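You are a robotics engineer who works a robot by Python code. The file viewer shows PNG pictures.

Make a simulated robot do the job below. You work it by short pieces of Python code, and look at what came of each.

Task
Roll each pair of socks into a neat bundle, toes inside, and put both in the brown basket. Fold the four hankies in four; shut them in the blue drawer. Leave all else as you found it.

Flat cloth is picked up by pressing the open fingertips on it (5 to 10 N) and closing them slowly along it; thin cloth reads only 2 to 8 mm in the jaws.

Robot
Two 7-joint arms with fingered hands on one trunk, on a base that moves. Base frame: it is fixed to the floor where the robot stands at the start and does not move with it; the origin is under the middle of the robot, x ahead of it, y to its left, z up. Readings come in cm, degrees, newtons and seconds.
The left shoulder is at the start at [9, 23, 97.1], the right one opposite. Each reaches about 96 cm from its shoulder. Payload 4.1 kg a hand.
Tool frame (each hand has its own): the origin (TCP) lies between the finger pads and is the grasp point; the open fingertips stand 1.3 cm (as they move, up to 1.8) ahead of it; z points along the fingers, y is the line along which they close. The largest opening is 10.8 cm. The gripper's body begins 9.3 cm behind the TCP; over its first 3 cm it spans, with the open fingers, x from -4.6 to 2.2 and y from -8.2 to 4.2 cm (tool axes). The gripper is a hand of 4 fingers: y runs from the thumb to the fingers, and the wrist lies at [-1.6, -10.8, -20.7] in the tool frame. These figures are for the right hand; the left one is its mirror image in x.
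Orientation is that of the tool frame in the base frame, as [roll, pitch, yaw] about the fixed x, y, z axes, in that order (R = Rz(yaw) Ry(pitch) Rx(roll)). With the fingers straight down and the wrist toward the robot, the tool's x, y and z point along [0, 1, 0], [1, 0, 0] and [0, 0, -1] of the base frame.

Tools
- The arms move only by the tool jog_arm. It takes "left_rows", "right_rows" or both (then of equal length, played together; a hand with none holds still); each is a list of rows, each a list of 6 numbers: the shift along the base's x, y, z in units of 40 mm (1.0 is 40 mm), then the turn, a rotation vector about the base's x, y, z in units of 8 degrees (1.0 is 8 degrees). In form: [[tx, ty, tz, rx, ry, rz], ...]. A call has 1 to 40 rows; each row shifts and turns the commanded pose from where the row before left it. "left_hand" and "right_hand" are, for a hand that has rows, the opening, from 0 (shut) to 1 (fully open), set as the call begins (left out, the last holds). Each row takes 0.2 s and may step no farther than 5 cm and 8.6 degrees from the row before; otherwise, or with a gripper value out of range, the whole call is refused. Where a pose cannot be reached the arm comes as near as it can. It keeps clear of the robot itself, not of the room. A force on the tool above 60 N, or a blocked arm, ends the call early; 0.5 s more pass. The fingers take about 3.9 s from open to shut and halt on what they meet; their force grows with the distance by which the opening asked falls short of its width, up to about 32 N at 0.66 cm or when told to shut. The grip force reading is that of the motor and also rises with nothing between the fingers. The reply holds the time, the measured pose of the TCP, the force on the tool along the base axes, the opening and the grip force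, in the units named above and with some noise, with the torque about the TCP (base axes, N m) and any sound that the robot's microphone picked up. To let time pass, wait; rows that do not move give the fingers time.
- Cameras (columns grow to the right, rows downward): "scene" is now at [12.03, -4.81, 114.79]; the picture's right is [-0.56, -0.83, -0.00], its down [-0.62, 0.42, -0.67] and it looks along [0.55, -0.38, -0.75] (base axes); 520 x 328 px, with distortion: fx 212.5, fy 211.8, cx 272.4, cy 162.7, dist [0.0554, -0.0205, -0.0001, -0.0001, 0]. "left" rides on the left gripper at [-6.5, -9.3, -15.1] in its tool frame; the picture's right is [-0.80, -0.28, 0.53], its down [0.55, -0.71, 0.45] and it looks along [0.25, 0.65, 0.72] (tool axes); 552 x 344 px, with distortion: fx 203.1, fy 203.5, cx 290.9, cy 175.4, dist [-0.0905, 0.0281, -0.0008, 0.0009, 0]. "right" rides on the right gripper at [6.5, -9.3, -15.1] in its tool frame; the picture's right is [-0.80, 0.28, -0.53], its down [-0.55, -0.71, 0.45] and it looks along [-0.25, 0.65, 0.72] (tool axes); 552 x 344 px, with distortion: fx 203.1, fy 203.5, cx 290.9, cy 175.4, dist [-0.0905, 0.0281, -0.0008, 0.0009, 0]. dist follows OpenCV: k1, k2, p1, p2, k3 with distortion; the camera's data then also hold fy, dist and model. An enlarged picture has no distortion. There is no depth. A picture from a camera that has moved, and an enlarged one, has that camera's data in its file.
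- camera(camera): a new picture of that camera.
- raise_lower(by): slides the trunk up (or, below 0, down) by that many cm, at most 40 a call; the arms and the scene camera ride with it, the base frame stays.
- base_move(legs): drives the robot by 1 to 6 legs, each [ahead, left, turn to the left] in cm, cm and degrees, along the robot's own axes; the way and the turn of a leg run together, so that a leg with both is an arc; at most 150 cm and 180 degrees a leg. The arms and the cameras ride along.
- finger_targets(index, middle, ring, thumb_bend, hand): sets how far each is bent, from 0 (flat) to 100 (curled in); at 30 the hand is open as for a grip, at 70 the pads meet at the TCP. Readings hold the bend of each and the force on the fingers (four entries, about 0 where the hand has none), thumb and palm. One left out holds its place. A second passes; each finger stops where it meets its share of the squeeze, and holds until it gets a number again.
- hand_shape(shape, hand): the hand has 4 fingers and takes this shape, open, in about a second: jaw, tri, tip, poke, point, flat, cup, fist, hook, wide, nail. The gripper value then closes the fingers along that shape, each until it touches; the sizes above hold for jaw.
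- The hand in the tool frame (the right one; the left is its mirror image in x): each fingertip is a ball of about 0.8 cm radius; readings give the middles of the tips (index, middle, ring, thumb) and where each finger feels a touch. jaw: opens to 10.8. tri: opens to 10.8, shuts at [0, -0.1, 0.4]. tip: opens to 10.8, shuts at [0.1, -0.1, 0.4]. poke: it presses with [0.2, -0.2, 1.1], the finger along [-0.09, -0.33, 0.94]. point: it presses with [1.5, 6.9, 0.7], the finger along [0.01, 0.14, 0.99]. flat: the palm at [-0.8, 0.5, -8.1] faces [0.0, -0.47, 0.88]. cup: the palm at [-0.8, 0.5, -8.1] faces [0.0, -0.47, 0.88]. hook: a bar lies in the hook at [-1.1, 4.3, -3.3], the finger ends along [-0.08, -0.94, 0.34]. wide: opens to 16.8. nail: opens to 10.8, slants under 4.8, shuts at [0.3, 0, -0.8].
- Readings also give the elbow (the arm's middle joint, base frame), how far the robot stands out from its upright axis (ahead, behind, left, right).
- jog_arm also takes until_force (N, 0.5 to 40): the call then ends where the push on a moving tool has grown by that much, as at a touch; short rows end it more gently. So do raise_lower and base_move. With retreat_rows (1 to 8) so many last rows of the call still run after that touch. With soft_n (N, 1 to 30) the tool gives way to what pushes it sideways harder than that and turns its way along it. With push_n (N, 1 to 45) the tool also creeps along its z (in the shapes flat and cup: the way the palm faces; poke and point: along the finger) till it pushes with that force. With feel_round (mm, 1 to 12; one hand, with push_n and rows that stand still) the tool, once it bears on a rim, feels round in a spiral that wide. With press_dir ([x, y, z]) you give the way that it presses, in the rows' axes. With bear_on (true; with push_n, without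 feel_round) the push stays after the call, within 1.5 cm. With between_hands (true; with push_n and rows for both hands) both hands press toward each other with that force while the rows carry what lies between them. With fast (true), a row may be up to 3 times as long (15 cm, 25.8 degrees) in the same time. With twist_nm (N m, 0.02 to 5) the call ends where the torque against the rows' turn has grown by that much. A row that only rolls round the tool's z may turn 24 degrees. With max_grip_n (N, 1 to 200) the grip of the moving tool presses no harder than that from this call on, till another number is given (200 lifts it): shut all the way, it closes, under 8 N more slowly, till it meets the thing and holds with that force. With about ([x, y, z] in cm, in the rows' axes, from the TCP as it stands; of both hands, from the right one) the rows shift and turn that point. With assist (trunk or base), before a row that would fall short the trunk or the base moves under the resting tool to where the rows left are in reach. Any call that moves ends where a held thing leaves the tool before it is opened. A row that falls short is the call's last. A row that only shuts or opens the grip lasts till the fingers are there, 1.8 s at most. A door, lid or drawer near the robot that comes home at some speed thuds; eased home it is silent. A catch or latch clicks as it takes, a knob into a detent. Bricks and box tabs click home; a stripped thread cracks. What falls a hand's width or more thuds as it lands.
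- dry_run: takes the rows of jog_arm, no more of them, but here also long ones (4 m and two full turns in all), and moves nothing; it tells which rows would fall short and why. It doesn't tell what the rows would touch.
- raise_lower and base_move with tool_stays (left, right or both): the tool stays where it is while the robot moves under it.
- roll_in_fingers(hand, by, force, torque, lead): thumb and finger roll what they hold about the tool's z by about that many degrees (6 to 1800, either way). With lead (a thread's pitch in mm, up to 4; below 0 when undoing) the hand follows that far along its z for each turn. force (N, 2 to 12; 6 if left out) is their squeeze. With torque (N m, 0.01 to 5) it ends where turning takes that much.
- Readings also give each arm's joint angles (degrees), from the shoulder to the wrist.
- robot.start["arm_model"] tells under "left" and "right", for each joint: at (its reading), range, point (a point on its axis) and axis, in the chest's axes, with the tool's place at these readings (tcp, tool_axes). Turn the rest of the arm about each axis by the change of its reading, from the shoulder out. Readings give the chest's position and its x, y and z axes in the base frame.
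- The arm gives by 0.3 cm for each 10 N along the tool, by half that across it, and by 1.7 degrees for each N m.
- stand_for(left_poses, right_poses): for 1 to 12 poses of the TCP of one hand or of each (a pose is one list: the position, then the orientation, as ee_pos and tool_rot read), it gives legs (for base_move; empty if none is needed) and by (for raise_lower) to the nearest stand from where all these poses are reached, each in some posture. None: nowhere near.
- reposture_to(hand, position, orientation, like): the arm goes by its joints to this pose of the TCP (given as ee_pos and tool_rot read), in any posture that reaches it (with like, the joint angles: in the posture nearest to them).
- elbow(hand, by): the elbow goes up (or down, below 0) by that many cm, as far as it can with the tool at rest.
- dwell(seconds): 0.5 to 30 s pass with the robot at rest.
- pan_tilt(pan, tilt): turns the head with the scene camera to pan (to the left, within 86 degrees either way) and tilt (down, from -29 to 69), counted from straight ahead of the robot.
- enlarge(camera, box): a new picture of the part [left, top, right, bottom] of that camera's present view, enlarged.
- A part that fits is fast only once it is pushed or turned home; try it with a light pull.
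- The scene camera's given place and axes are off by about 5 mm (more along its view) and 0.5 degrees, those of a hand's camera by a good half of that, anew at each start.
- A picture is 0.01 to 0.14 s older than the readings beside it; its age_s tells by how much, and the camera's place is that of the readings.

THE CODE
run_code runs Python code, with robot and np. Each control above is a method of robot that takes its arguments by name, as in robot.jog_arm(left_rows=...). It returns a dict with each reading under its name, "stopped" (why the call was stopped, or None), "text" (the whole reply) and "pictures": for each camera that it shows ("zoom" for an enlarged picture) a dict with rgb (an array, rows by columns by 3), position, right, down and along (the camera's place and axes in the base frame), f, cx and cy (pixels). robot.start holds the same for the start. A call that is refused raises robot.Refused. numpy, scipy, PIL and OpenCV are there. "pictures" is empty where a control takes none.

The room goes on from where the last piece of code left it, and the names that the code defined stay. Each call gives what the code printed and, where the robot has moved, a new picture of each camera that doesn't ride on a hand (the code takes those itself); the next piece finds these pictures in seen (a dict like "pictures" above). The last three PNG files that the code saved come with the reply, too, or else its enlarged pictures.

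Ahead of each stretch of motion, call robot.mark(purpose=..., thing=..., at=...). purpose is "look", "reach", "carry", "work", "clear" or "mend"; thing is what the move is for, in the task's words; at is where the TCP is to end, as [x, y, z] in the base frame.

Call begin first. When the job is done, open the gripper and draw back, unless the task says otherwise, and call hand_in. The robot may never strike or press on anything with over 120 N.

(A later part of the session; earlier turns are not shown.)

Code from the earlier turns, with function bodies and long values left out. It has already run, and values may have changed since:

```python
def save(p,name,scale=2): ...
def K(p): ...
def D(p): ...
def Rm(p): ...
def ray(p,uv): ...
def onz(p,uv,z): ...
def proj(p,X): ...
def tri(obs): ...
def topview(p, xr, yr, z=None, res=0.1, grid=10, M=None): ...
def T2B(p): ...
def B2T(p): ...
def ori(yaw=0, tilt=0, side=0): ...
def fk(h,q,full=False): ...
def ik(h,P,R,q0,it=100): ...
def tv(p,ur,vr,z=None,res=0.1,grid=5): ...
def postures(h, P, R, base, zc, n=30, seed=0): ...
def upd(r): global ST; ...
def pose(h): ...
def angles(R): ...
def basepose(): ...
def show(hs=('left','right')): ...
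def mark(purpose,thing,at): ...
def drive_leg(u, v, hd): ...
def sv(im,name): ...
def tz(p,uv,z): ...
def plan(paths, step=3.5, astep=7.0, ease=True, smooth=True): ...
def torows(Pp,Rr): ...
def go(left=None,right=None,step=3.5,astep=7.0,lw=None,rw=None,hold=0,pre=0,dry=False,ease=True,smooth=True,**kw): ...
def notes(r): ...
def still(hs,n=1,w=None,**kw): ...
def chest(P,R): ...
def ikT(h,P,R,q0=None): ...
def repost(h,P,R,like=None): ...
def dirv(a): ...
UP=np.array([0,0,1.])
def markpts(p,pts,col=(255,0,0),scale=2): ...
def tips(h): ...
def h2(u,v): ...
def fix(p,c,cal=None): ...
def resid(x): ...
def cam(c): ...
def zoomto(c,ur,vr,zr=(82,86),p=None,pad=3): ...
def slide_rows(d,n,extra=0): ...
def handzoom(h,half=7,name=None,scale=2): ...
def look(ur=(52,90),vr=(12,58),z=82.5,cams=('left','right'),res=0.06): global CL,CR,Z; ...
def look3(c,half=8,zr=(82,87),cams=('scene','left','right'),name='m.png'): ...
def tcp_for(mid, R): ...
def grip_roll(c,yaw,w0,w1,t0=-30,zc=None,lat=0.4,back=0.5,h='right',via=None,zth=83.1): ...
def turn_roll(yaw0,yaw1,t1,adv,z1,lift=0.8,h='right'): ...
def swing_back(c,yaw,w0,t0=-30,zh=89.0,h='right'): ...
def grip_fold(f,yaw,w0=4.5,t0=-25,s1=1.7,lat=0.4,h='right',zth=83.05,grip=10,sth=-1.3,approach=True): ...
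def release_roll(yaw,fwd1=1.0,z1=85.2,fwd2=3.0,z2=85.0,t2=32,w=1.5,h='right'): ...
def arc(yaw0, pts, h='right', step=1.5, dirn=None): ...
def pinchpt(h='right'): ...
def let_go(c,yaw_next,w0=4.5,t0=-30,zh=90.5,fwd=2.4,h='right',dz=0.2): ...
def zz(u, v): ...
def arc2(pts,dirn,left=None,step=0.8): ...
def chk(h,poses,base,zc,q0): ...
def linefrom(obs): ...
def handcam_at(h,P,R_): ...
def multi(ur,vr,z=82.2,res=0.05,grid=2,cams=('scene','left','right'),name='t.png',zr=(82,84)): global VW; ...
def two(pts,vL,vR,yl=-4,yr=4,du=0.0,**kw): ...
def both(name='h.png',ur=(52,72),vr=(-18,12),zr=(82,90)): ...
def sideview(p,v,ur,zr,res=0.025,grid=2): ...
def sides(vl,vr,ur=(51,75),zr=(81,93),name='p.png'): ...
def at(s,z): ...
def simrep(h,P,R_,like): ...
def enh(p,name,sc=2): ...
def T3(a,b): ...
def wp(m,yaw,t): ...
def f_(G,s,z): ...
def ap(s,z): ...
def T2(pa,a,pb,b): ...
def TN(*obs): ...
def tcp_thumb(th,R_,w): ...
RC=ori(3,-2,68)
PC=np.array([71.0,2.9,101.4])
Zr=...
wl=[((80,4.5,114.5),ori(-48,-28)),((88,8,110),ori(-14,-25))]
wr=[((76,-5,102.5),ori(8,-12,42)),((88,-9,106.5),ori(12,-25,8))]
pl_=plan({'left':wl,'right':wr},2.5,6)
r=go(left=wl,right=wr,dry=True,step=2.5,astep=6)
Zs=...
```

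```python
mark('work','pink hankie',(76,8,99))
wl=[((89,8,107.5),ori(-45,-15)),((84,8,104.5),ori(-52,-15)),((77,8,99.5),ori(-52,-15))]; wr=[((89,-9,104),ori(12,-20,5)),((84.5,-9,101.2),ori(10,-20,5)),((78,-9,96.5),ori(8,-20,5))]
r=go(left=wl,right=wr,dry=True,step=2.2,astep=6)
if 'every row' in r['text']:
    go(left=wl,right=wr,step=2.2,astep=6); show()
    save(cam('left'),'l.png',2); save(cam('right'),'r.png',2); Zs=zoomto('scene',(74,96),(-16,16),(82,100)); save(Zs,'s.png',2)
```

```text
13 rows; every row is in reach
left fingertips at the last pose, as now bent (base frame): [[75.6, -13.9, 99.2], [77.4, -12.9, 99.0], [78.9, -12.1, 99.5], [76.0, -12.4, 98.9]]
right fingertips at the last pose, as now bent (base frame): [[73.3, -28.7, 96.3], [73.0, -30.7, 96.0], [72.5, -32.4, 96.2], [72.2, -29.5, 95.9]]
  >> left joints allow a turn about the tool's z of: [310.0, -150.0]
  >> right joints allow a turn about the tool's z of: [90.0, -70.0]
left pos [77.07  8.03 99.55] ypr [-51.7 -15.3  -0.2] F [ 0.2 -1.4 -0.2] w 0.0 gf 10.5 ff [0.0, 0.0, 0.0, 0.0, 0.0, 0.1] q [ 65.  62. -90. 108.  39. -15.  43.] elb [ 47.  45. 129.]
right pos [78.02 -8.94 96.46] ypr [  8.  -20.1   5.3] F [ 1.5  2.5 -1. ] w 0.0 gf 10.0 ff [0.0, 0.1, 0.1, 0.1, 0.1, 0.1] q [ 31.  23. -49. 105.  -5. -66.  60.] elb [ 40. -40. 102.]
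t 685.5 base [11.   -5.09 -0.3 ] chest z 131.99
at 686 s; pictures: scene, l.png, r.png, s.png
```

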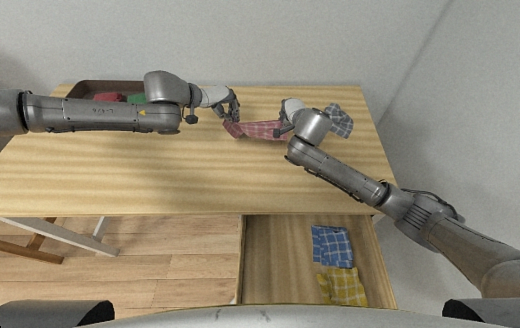

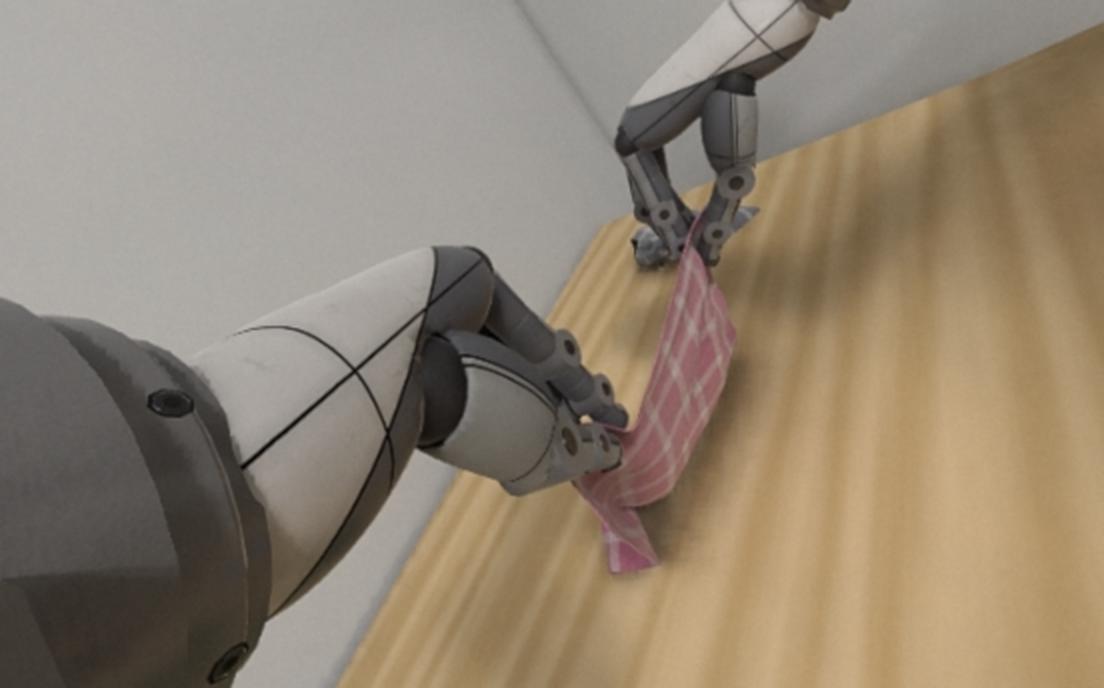

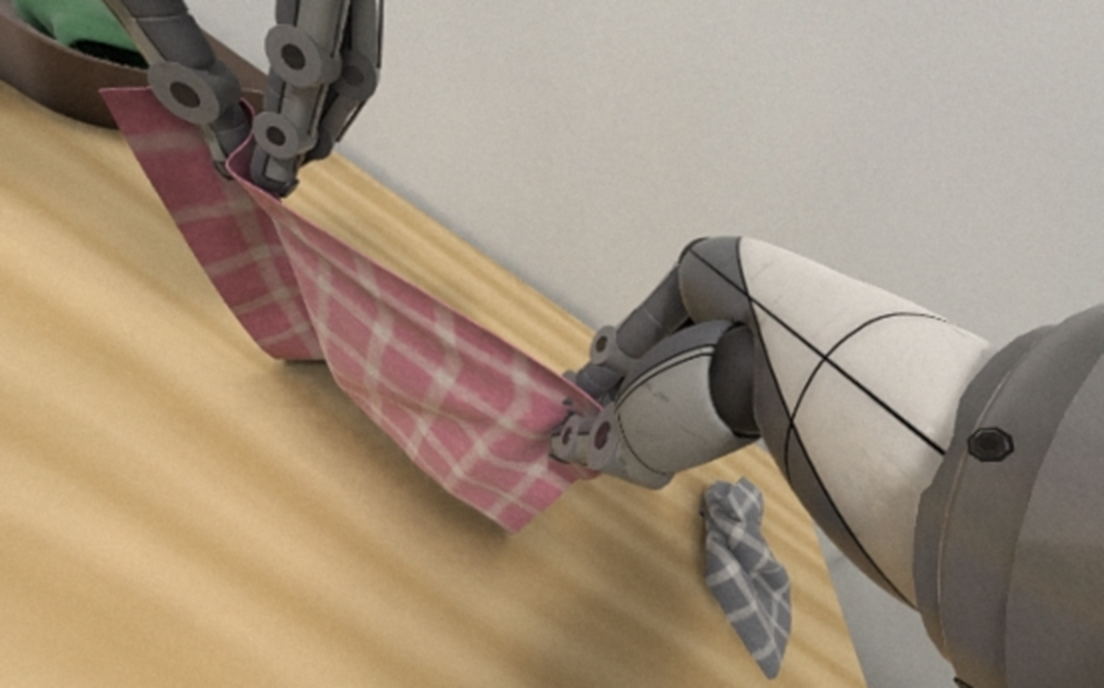

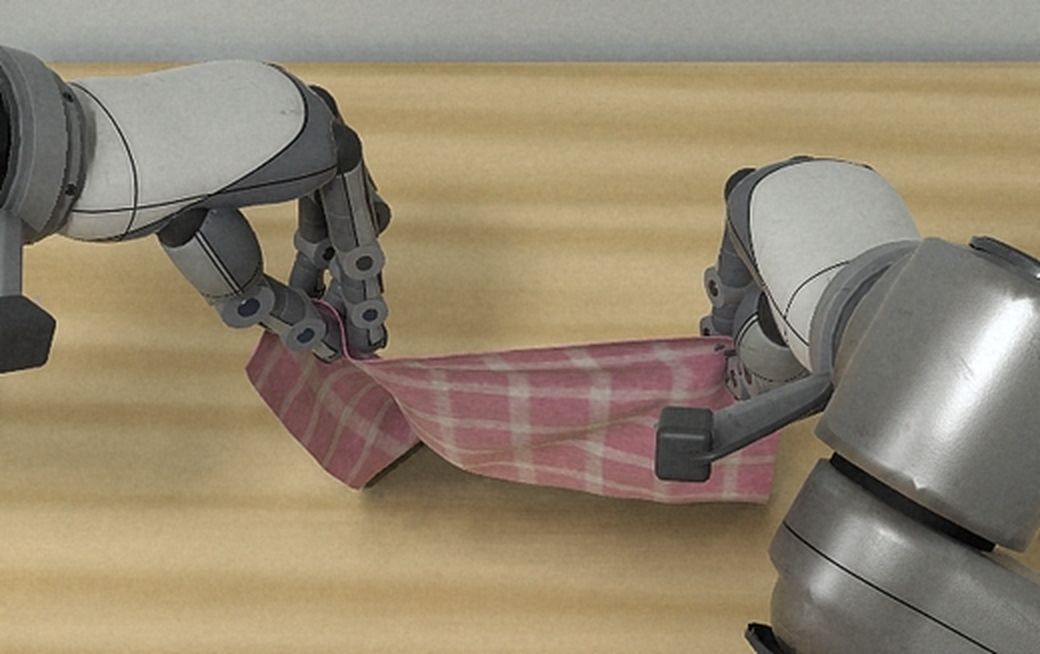

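```python
mark('work','pink hankie',(60,8,86))
wl=[((68.5,8,91.5),ori(-48,-12)),((60.5,8,85.8),ori(-42,-8))]; wr=[((70.7,-9,89.5),ori(6,-15,3)),((63.7,-8.9,85),ori(5,-8,0))]
r=go(left=wl,right=wr,dry=True,step=2.0,astep=6)
if 'every row' in r['text']:
    go(left=wl,right=wr,step=2.0,astep=6); show()
    save(cam('left'),'l.png',2); save(cam('right'),'r.png',2); multi((54,90),(-18,18),cams=('scene','right','left'),res=0.065,z=82.3)
```

```text
12 rows; every row is in reach
left fingertips at the last pose, as now bent (base frame): [[59.8, -9.6, 85.4], [61.4, -8.3, 85.2], [62.7, -7.2, 85.7], [59.9, -8.0, 85.3]]
right fingertips at the last pose, as now bent (base frame): [[59.5, -24.9, 84.6], [58.9, -26.8, 84.5], [58.4, -28.5, 85.0], [58.3, -25.6, 84.5]]
  >> left joints allow a turn about the tool's z of: [310.0, -90.0]
  >> right joints allow a turn about the tool's z of: [60.0, -320.0]
left pos [60.47  8.   85.78] ypr [-42.1  -7.8   0.4] F [ 0.5 -2.5  1.2] w 0.0 gf 10.2 ff [0.0, 0.1, 0.0, 0.1, 0.0, 0.1] q [ 32.  56. -77. 120.   4. -39.  57.] elb [ 36.  47. 113.]
right pos [63.59 -8.96 85.03] ypr [ 5.1 -7.8 -0.1] F [1.1 1.2 2.7] w 0.0 gf 9.9 ff [0.0, 0.0, 0.0, 0.1, 0.0, 0.0] q [ 17.  20. -58. 110. -14. -78.  63.] elb [ 32. -39.  97.]
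t 688.5 base [11.   -5.09 -0.3 ] chest z 131.95
at 688 s; pictures: scene, l.png, r.png, t.png
```

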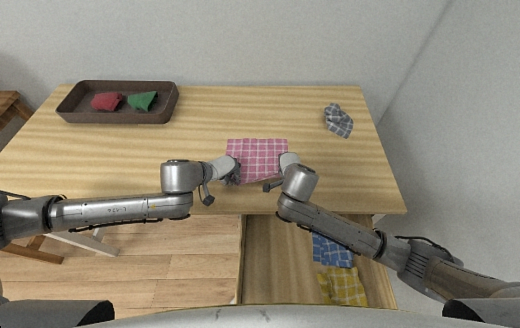

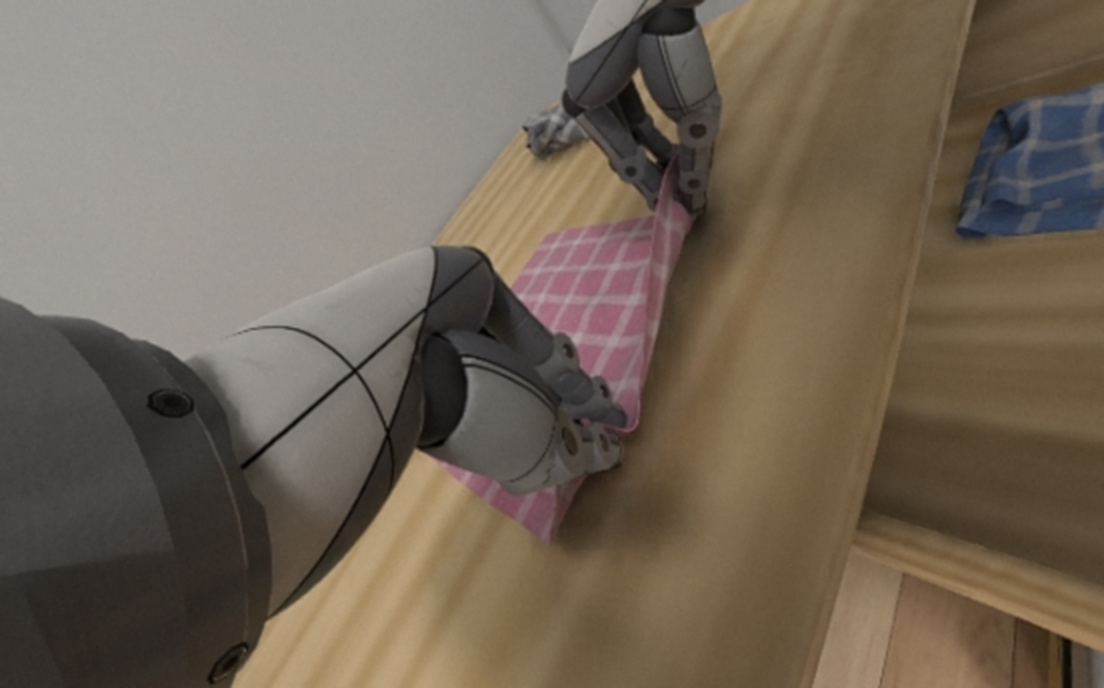

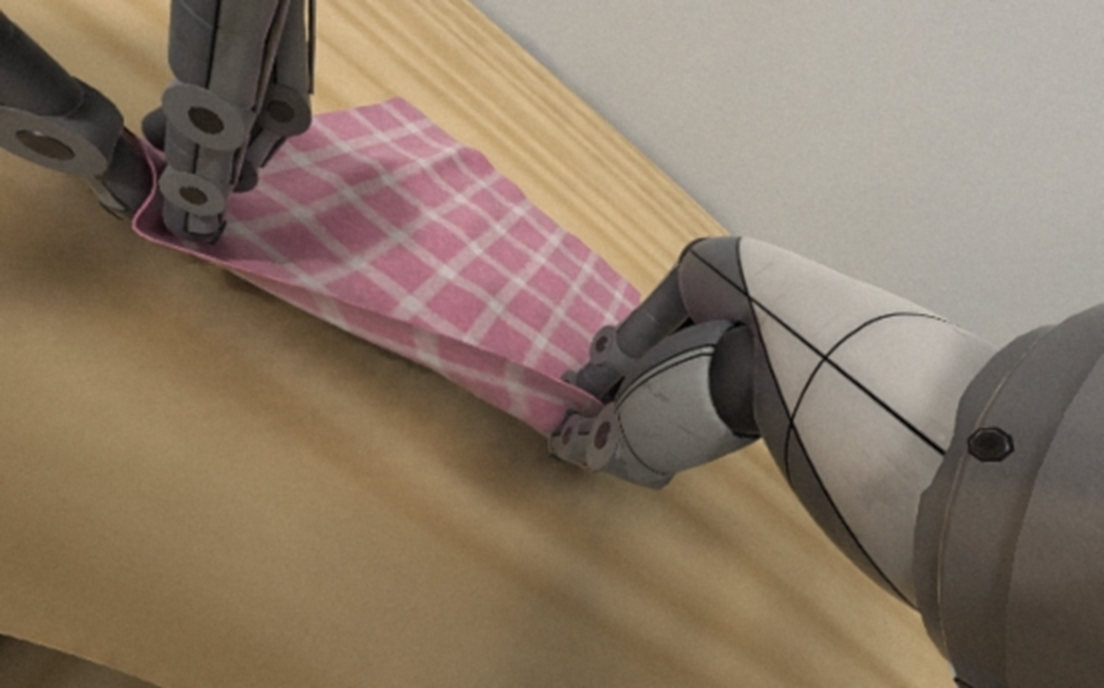

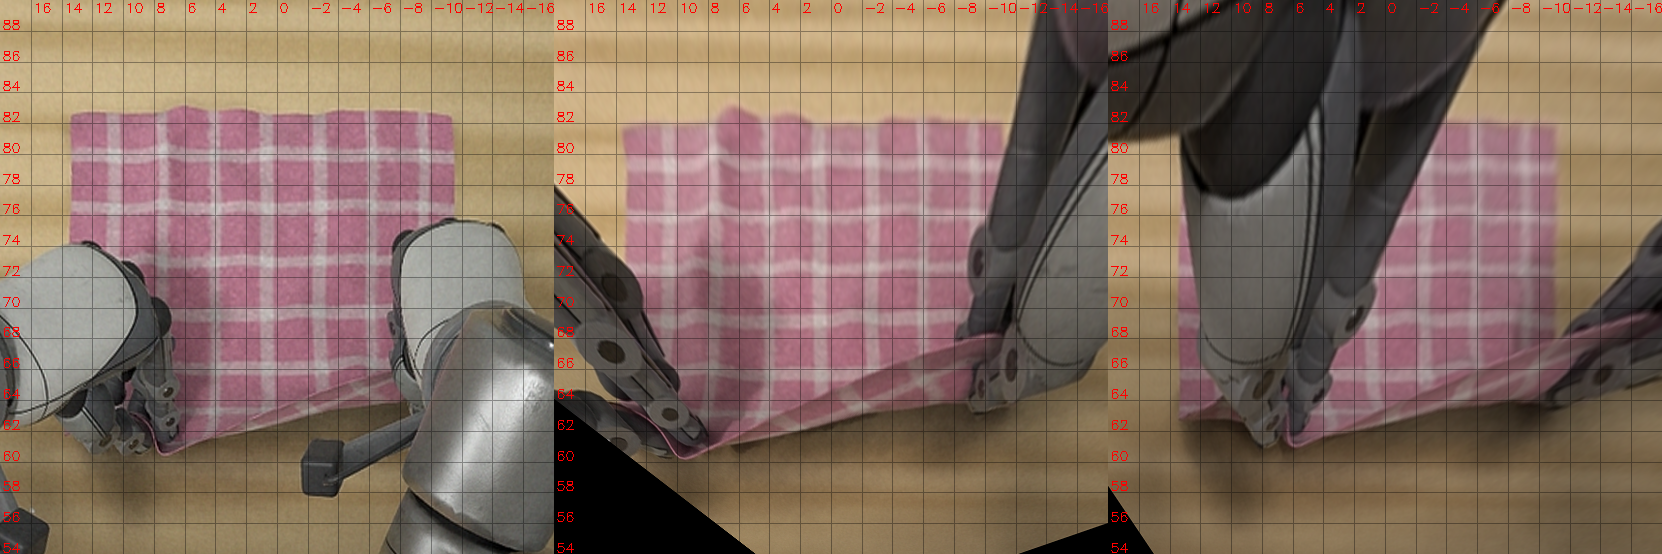

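```python
mark('clear','pink hankie',(55,9,90))
wl=[((57,8.6,85.5),ori(-36,-12)),((54.5,9.5,86.5),ori(-28,-12)),((56,10.5,91),ori(-18,-8))]; wr=[((59.5,-8.9,85.2),ori(5,-16)),((55,-8.9,86),ori(5,-18)),((56.5,-9,91),ori(5,-12))]
r=go(left=wl,right=wr,dry=True,step=1.6)
if 'every row' in r['text']:
    go(left=wl,right=wr,step=1.6,pre=4,lw=3.2,rw=3.2); show()
    save(cam('left'),'l.png',2); save(cam('right'),'r.png',2); multi((52,88),(-18,18),cams=('scene','right','left'),res=0.065,z=82.3)
```

```text
10 rows; every row is in reach
left fingertips at the last pose, as now bent (base frame): [[56.7, -6.0, 90.6], [57.6, -4.3, 90.4], [58.3, -2.8, 90.9], [56.1, -4.6, 90.5]]
right fingertips at the last pose, as now bent (base frame): [[52.7, -23.0, 90.6], [52.1, -25.0, 90.5], [51.6, -26.6, 91.0], [51.5, -23.7, 90.4]]
  >> left joints allow a turn about the tool's z of: [90.0, -60.0]
  >> right joints allow a turn about the tool's z of: [60.0, -340.0]
left pos [56.02 10.54 91.04] ypr [-18.2  -8.   -0.2] F [-2.9 -1.  -0.1] w 3.16 gf 0.0 ff [0.0, 0.0, 0.0, 0.0, 0.0, 0.0] q [ 19.  54. -67. 136.  -6. -68.  69.] elb [ 30.  47. 109.]
right pos [56.62 -8.99 90.99] ypr [  4.7 -12.1   0.2] F [ 1.8  0.5 -0.7] w 3.24 gf 0.1 ff [0.0, 0.1, 0.1, 0.0, 0.0, 0.0] q [ 11.  20. -62. 125. -24. -88.  60.] elb [ 27. -39.  96.]
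t 692.5 base [11.   -5.09 -0.3 ] chest z 131.97
at 693 s; pictures: scene, l.png, r.png, t.png
```

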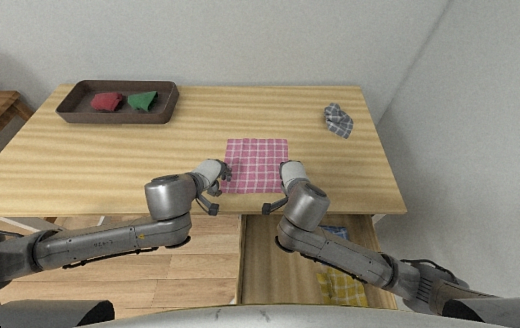

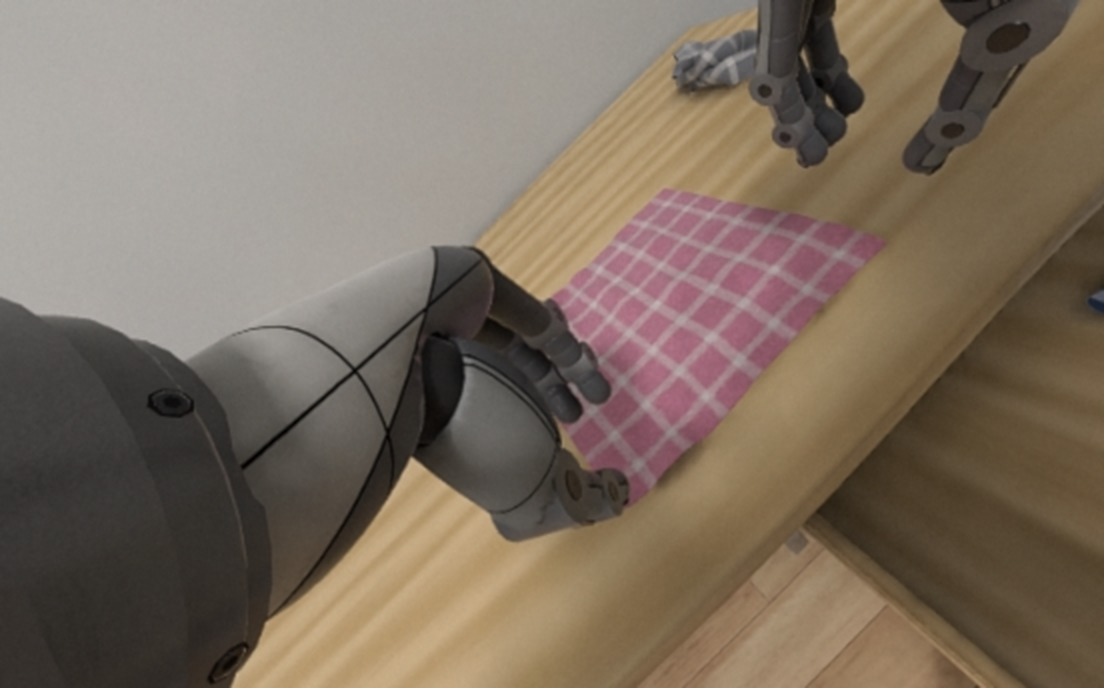

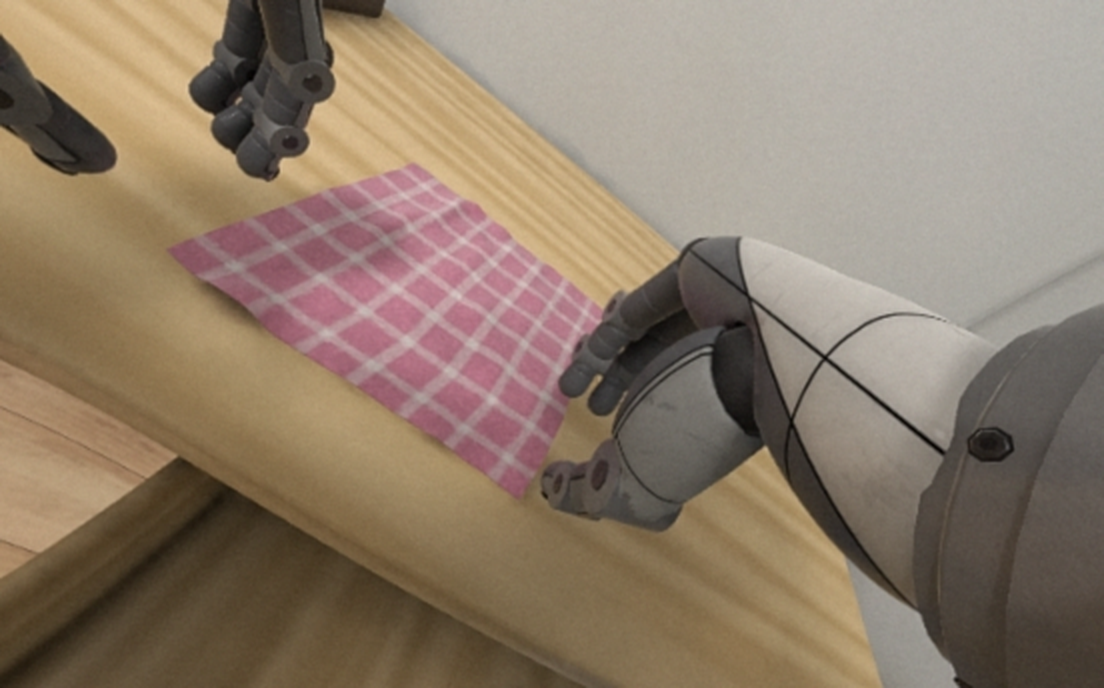

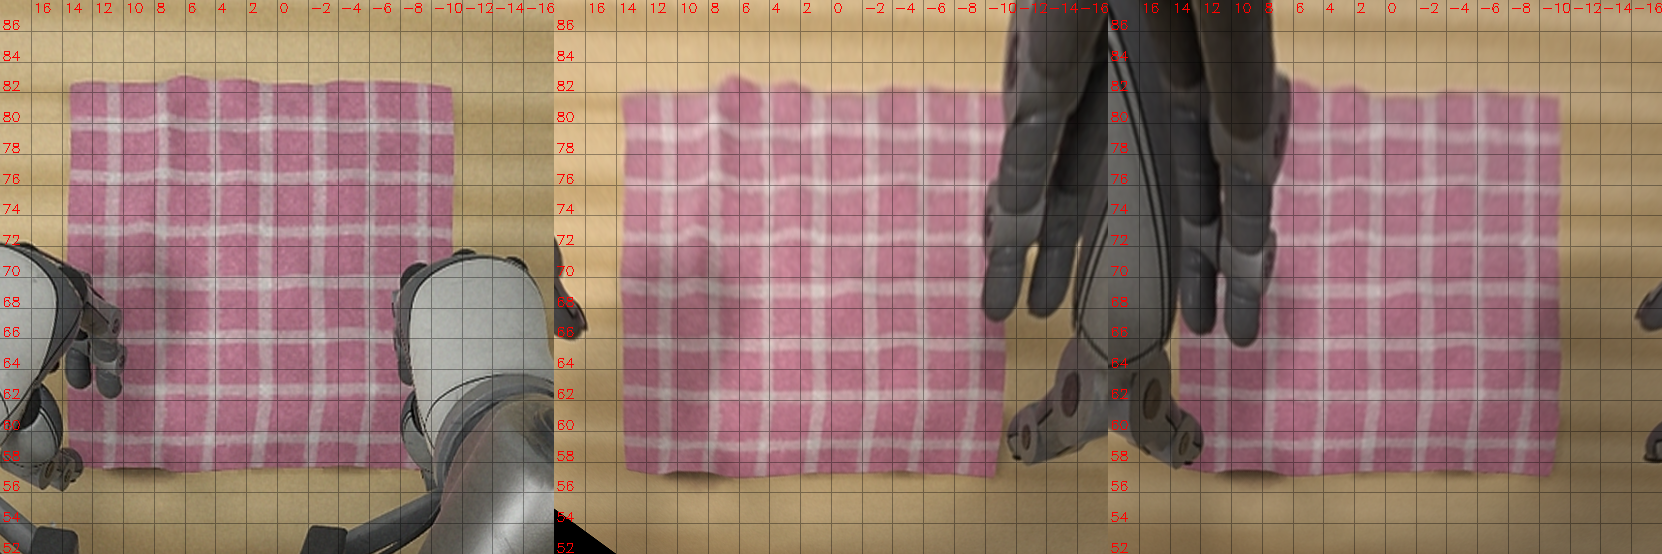

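```python
PL=np.array([80.45,11.2,0]); PR=np.array([80.4,-8.9,0]); RL=ori(-5,-0.7); RR=ori(5,-0.7)
mark('reach','pink hankie',PL+83.3*UP)
wl=[((72,11,90),ori(-9,-3)),(PL+86.5*UP-[0.6,0,0],RL),(PL+83.7*UP,RL)]; wr=[((72,-9,90),ori(5,-4)),(PR+86.5*UP-[0.6,0,0],RR),(PR+83.8*UP,RR)]
r=go(left=wl,right=wr,dry=True,step=3)
if 'every row' in r['text']:
    go(left=wl,right=wr,step=3)
    still(['left','right'],5,push_n=7); show(); print(tips('left'),tips('right'))
    rows=slide_rows(np.array([-1.3,0,0]),6,3)
    r=upd(robot.jog_arm(left_rows=rows,right_rows=rows,left_hand=0,right_hand=0,push_n=7,max_grip_n=10)); show()
    mark('work','pink hankie',(76,11.1,87))
    two([(76.3,87,-5)],11.1,-8.85,yl=-5,yr=5,step=1.5); show()
    z=handzoom('left',8); z=handzoom('right',8); multi((52,88),(-18,18),cams=('scene','right','left'),res=0.065,z=82.3)
```

```text
11 rows; every row is in reach
left fingertips at the last pose, as now bent (base frame): [[82.4, -12.6, 83.3], [83.0, -10.8, 83.2], [83.6, -9.2, 83.7], [78.2, -9.8, 83.3]]
right fingertips at the last pose, as now bent (base frame): [[77.5, -29.8, 83.4], [77.2, -31.7, 83.4], [76.9, -33.3, 83.8], [72.5, -30.0, 83.5]]
  >> left joints allow a turn about the tool's z of: [50.0, -50.0]
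  >> right joints allow a turn about the tool's z of: [40.0, -110.0]
  >> left_mean force: [-1.22, -0.09, 5.04]
  >> left_touch: [-, -, -, [-0.19, -2.83, 1.29]]
  >> right_mean force: [1.65, -0.28, 2.61]
  >> right_touch: [-, -, -, [0.16, -2.88, 1.24]]
  >> left joints allow a turn about the tool's z of: [50.0, -50.0]
  >> right joints allow a turn about the tool's z of: [50.0, -100.0]
left pos [80.47 11.16 83.22] ypr [-5.  -0.7  0.4] F [-1.9  0.3  8. ] w 3.0 gf 0.1 ff [0.1, 0.1, 0.0, 0.0, 7.2, 0.0] q [ 40.  36. -63.  88.  18. -57.  64.] elb [ 44.  36. 109.]
right pos [80.35 -8.92 83.37] ypr [ 5.  -0.8 -0.3] F [0.4 0.5 4.9] w 3.27 gf 0.0 ff [0.0, 0.0, 0.1, 0.1, 0.3, 0.1] q [ 35.  13. -48.  78.   5. -67.  52.] elb [ 43. -33. 102.]
t 696.5 base [11.   -5.09 -0.3 ] chest z 131.95
[[82.71 10.06 82.81]
 [82.98 11.93 82.74]
 [83.09 13.71 83.2 ]
 [78.03 11.6  82.78]] [[ 82.61  -7.85  83.02]
 [ 82.76  -9.74  83.02]
 [ 83.02 -11.47  83.37]
 [ 77.91  -9.35  83.06]]
left pos [79.19 11.11 83.23] ypr [-5.  -1.   0.4] F [ 0.5 -0.8  8.6] w 0.0 gf 9.9 ff [0.1, 0.0, 0.0, 0.0, 0.0, 0.0] q [ 38.  37. -63.  91.  17. -58.  65.] elb [ 43.  37. 109.]
right pos [79.05 -8.82 83.44] ypr [ 5.  -0.9 -0.3] F [3.8 0.8 6.3] w 0.0 gf 10.2 ff [0.1, 0.1, 0.1, 0.0, 0.1, 0.0] q [ 34.  13. -48.  81.   4. -68.  53.] elb [ 42. -33. 102.]
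t 698.8 base [11.   -5.09 -0.3 ] chest z 131.94
  >> left joints allow a turn about the tool's z of: [60.0, -50.0]
  >> right joints allow a turn about the tool's z of: [50.0, -170.0]
left pos [76.22 11.19 86.59] ypr [-4.9 -4.5 -0.4] F [-0.4 -0.6 -2.3] w 0.0 gf 3.0 ff [0.1, 0.0, 0.1, 0.0, 0.2, 0.0] q [ 35.  41. -61. 102.  12. -63.  68.] elb [ 41.  39. 108.]
right pos [76.32 -8.96 86.72] ypr [ 5.  -4.7  0.1] F [ 2.  -0.6  1.4] w 0.0 gf 9.4 ff [0.0, 0.1, 0.0, 0.0, 0.0, 0.1] q [ 30.  15. -48.  93.  -1. -73.  54.] elb [ 40. -35. 100.]
t 700.6 base [11.   -5.09 -0.3 ] chest z 131.94
at 705 s; pictures: scene, l.png, r.png, t.png
```

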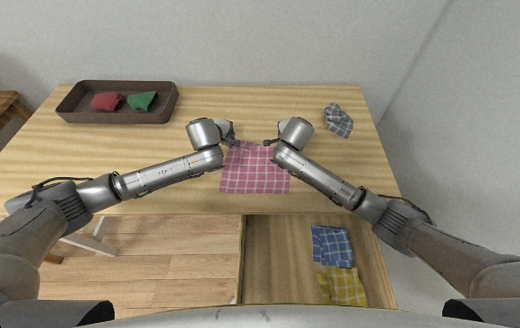

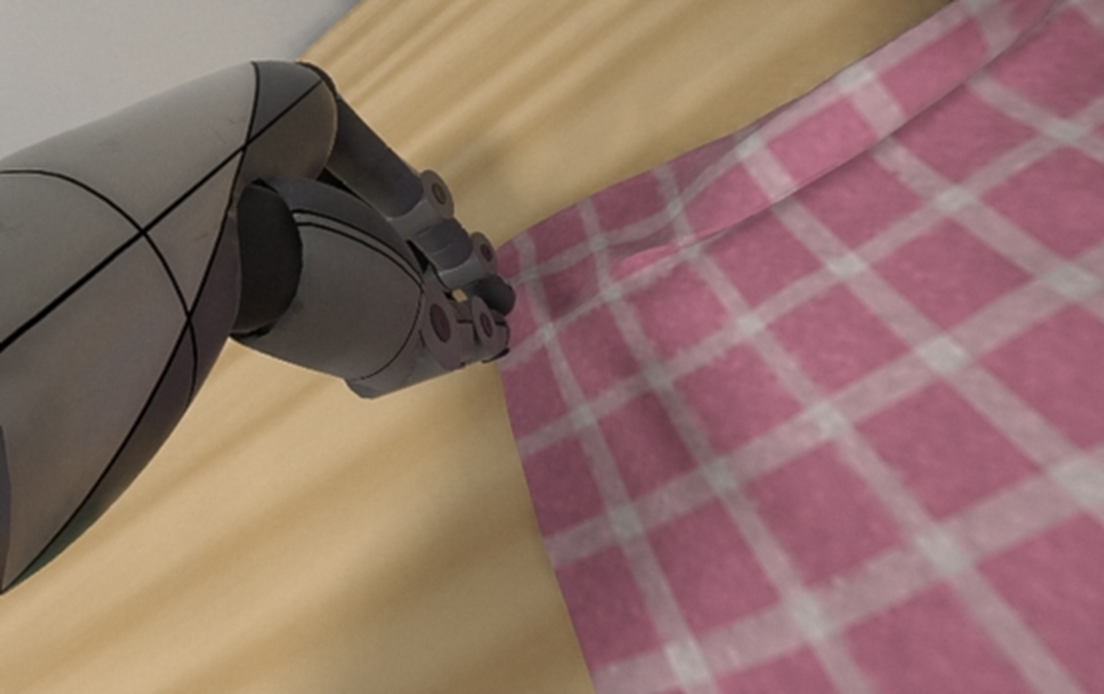

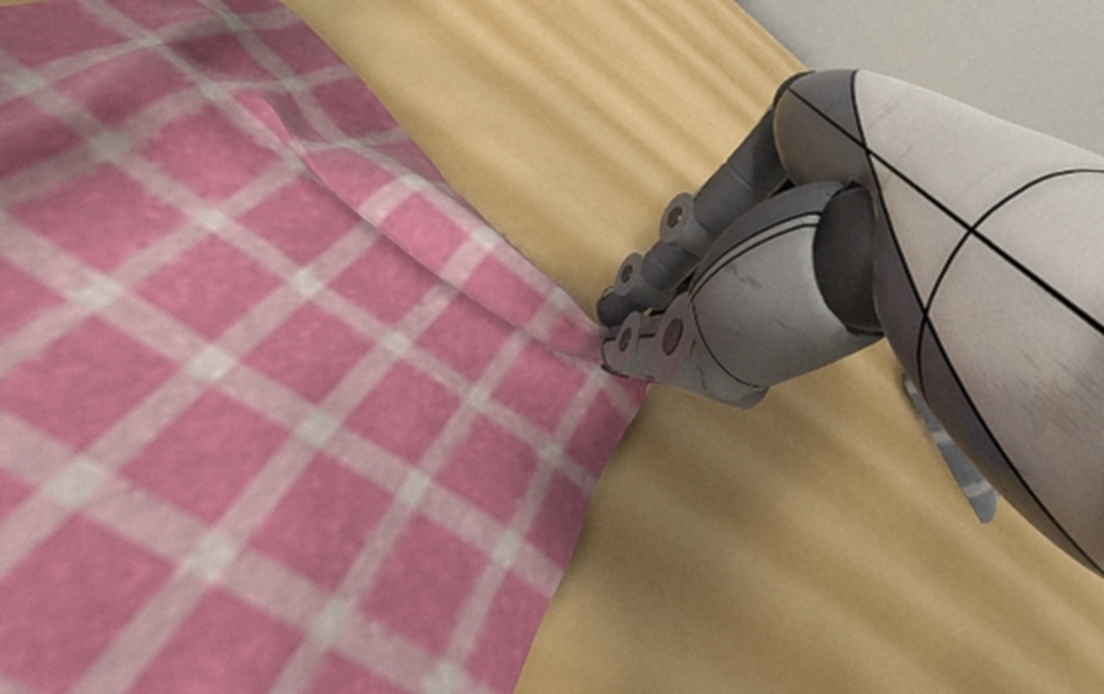

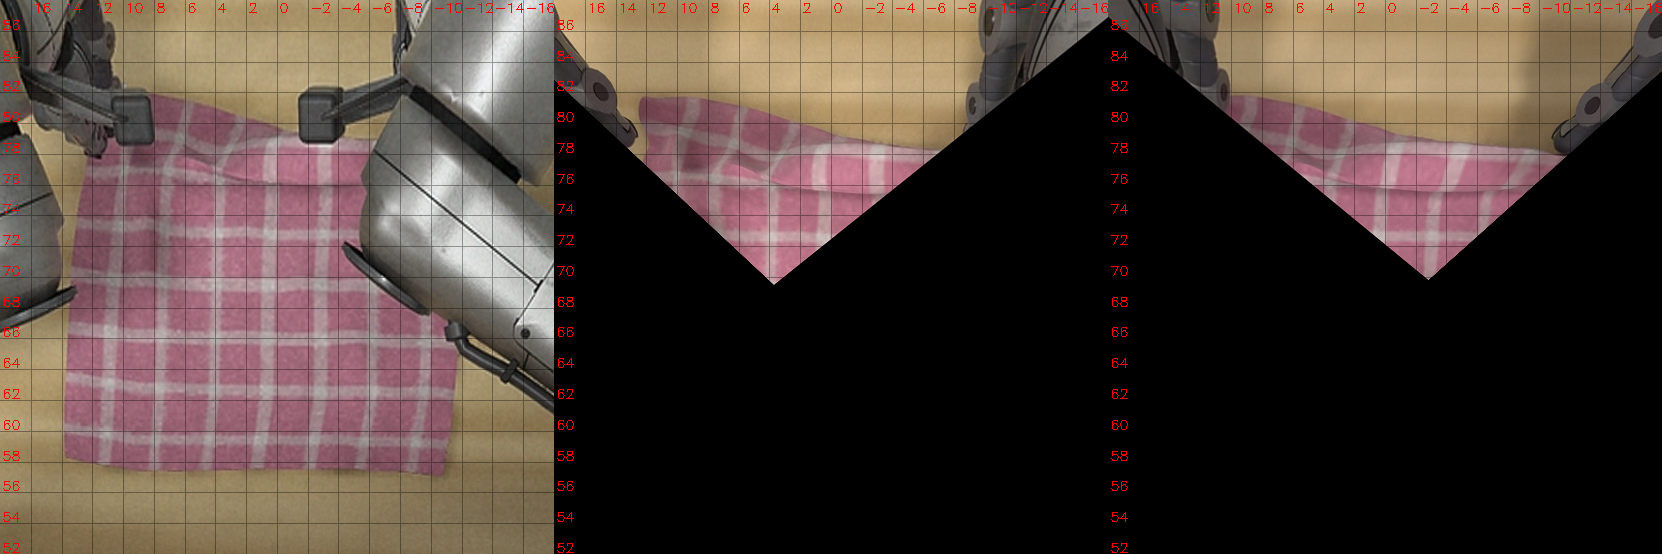

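```python
PL=np.array([79.55,9.9,0]); RL=ori(-7,0.2)
mark('mend','pink hankie',PL+83.3*UP)
go(left=[(PL+86*UP-[0.6,-0.2,0],RL),(PL+83.7*UP,RL)],step=1.5,lw=3.6,pre=1)
still(['left'],5,push_n=7); show(['left']); print(tips('left'))
r=upd(robot.jog_arm(left_rows=slide_rows(np.array([-1.2,-0.3,0]),7,3),left_hand=0,push_n=7,max_grip_n=10)); show(['left'])
mark('work','pink hankie',(76,10,87))
go(left=[((76.2,10.0,87),ori(-7,-5))],step=1.5); show()
z=handzoom('left',8); z=handzoom('right',8); multi((52,88),(-18,18),cams=('scene',),res=0.05,z=82.3)
```

```text
>> left joints allow a turn about the tool's z of: [50.0, -50.0]
  >> left_mean force: [-1.1, -0.36, 3.71]
  >> left_touch: [-, -, -, [-0.19, -3.01, 1.3]]
  >> right_mean force: [2.1, -0.65, 1.29]
  >> left joints allow a turn about the tool's z of: [50.0, -50.0]
left pos [79.6   9.85 83.15] ypr [-7.   0.   0.2] F [-1.6 -0.6  9. ] w 3.67 gf 0.1 ff [0.0, 0.0, 0.0, 0.1, 1.1, 0.1] q [ 40.  36. -63.  89.  19. -58.  63.] elb [ 44.  36. 109.]
t 709.0 base [11.   -5.09 -0.3 ] chest z 132.05
[[81.96  8.62 82.75]
 [82.33 10.59 82.78]
 [82.48 12.17 83.14]
 [76.93 10.37 82.81]]
left pos [78.36  9.49 83.24] ypr [-7.  -0.1  0.2] F [-0.1 -1.3  5.4] w 0.0 gf 10.2 ff [0.0, 0.1, 0.1, 0.1, 0.2, 0.0] q [ 39.  36. -63.  92.  18. -59.  64.] elb [ 44.  36. 108.]
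t 711.5 base [11.   -5.09 -0.3 ] chest z 132.04
  >> left joints allow a turn about the tool's z of: [60.0, -50.0]
left pos [76.19 10.06 86.73] ypr [-7.  -5.2  0. ] F [ 0.4 -2.4 -1.4] w 0.0 gf 9.6 ff [0.1, 0.0, 0.1, 0.0, 0.0, 0.0] q [ 35.  40. -61. 102.  11. -62.  67.] elb [ 41.  39. 108.]
right pos [76.3  -8.97 86.72] ypr [ 5.  -4.7  0.1] F [ 1.8 -0.   1.1] w 0.0 gf 9.7 ff [0.1, 0.1, 0.0, 0.0, 0.1, 0.1] q [ 30.  15. -48.  92.  -1. -73.  54.] elb [ 40. -35. 100.]
t 712.8 base [11.   -5.09 -0.3 ] chest z 132.04
at 713 s; pictures: scene, l.png, r.png, t.png
```

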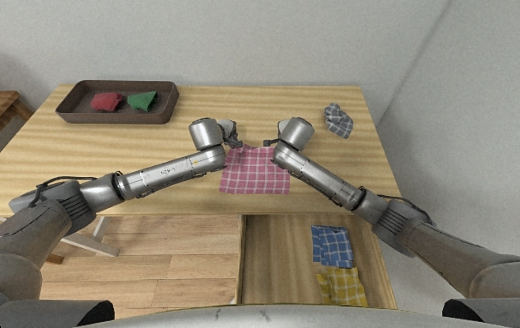

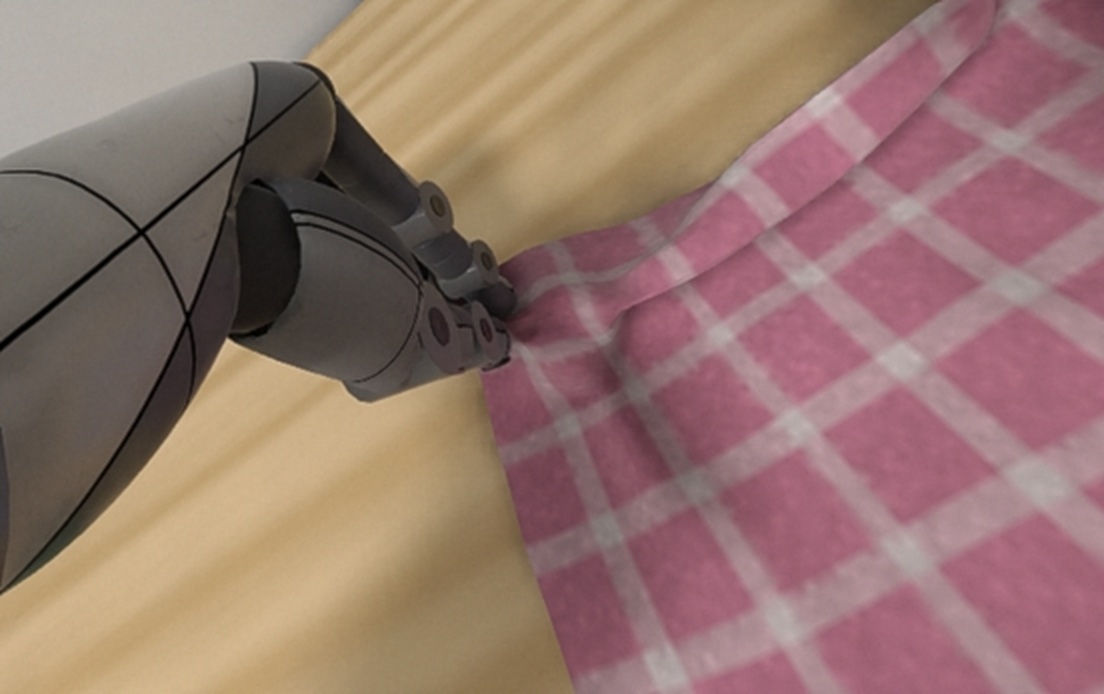

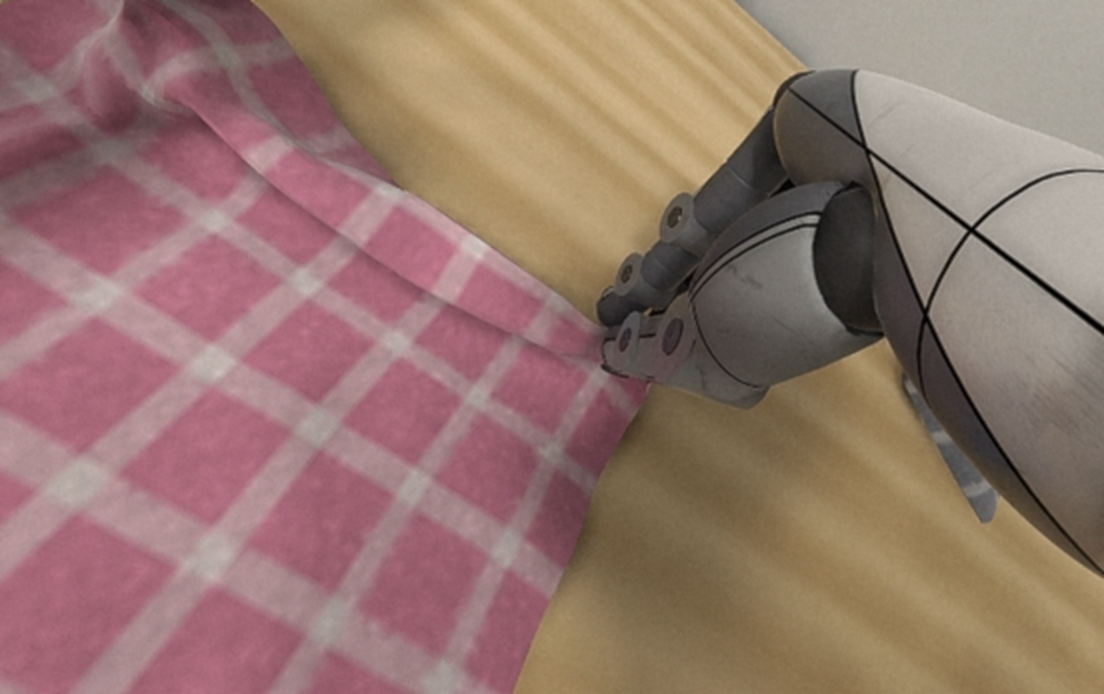

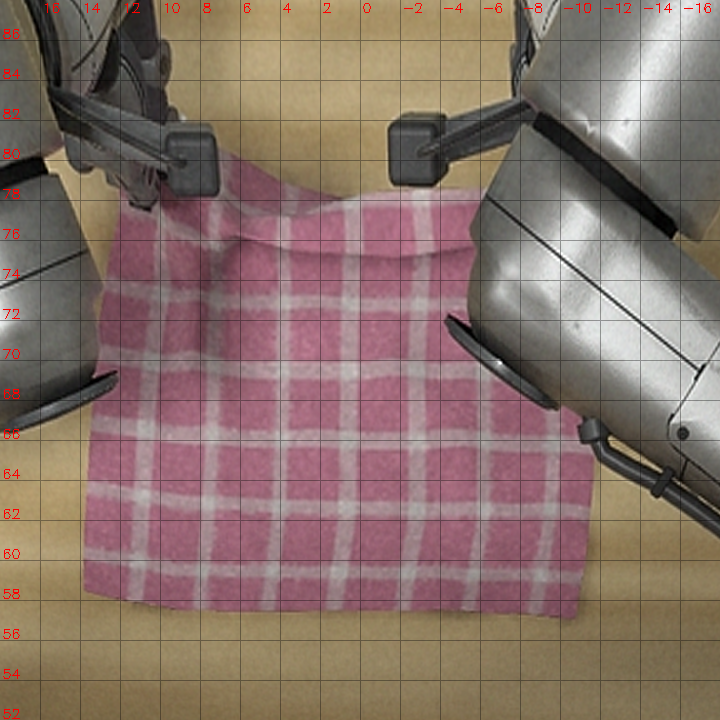

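```python
mark('work','pink hankie',(64,10.7,87.2))
wl=[wp((72,10.3,88.6),-7,-12),wp((68,10.5,88.6),-7,-22),wp((64.0,10.7,86.9),-7,-30)]
wr=[wp((71.5,-8.7,89.6),5,-12),wp((66.5,-8.5,89.4),5,-22),wp((61.7,-8.3,86.9),5,-30)]
r=go(left=wl,right=wr,step=1.6,dry=True)
if 'every row' in r['text']:
    go(left=wl,right=wr,step=1.6); show()
    z=handzoom('left',10); z=handzoom('right',10); save(zoomto('scene',(55,74),(-14,16),(82,88)),'s.png',2)
```

```text
12 rows; every row is in reach
left fingertips at the last pose, as now bent (base frame): [[64.6, -8.0, 87.0], [64.7, -6.0, 86.9], [65.4, -4.4, 87.2], [63.9, -6.8, 86.5]]
right fingertips at the last pose, as now bent (base frame): [[57.6, -23.8, 87.0], [57.3, -25.7, 86.9], [56.7, -27.3, 87.2], [56.5, -24.4, 86.4]]
  >> left joints allow a turn about the tool's z of: [340.0, -50.0]
  >> right joints allow a turn about the tool's z of: [50.0, -150.0]
left pos [63.83 10.72 87.26] ypr [ -7.  -29.6   0.1] F [ 0.3 -1.3 -0.2] w 0.0 gf 9.8 ff [0.0, 0.0, 0.0, 0.0, 0.1, 0.1] q [  9.  42. -59. 113. -40. -54.  85.] elb [ 25.  42. 102.]
right pos [61.63 -8.42 87.25] ypr [  5. -30.  -0.] F [ 1.2 -0.1  0.7] w 0.0 gf 10.3 ff [0.0, 0.0, 0.1, 0.0, 0.1, 0.1] q [  6.  20. -60. 108. -47. -62.  74.] elb [ 24. -39.  95.]
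t 716.5 base [11.   -5.09 -0.3 ] chest z 131.99
at 717 s; pictures: scene, l.png, r.png, s.png
```

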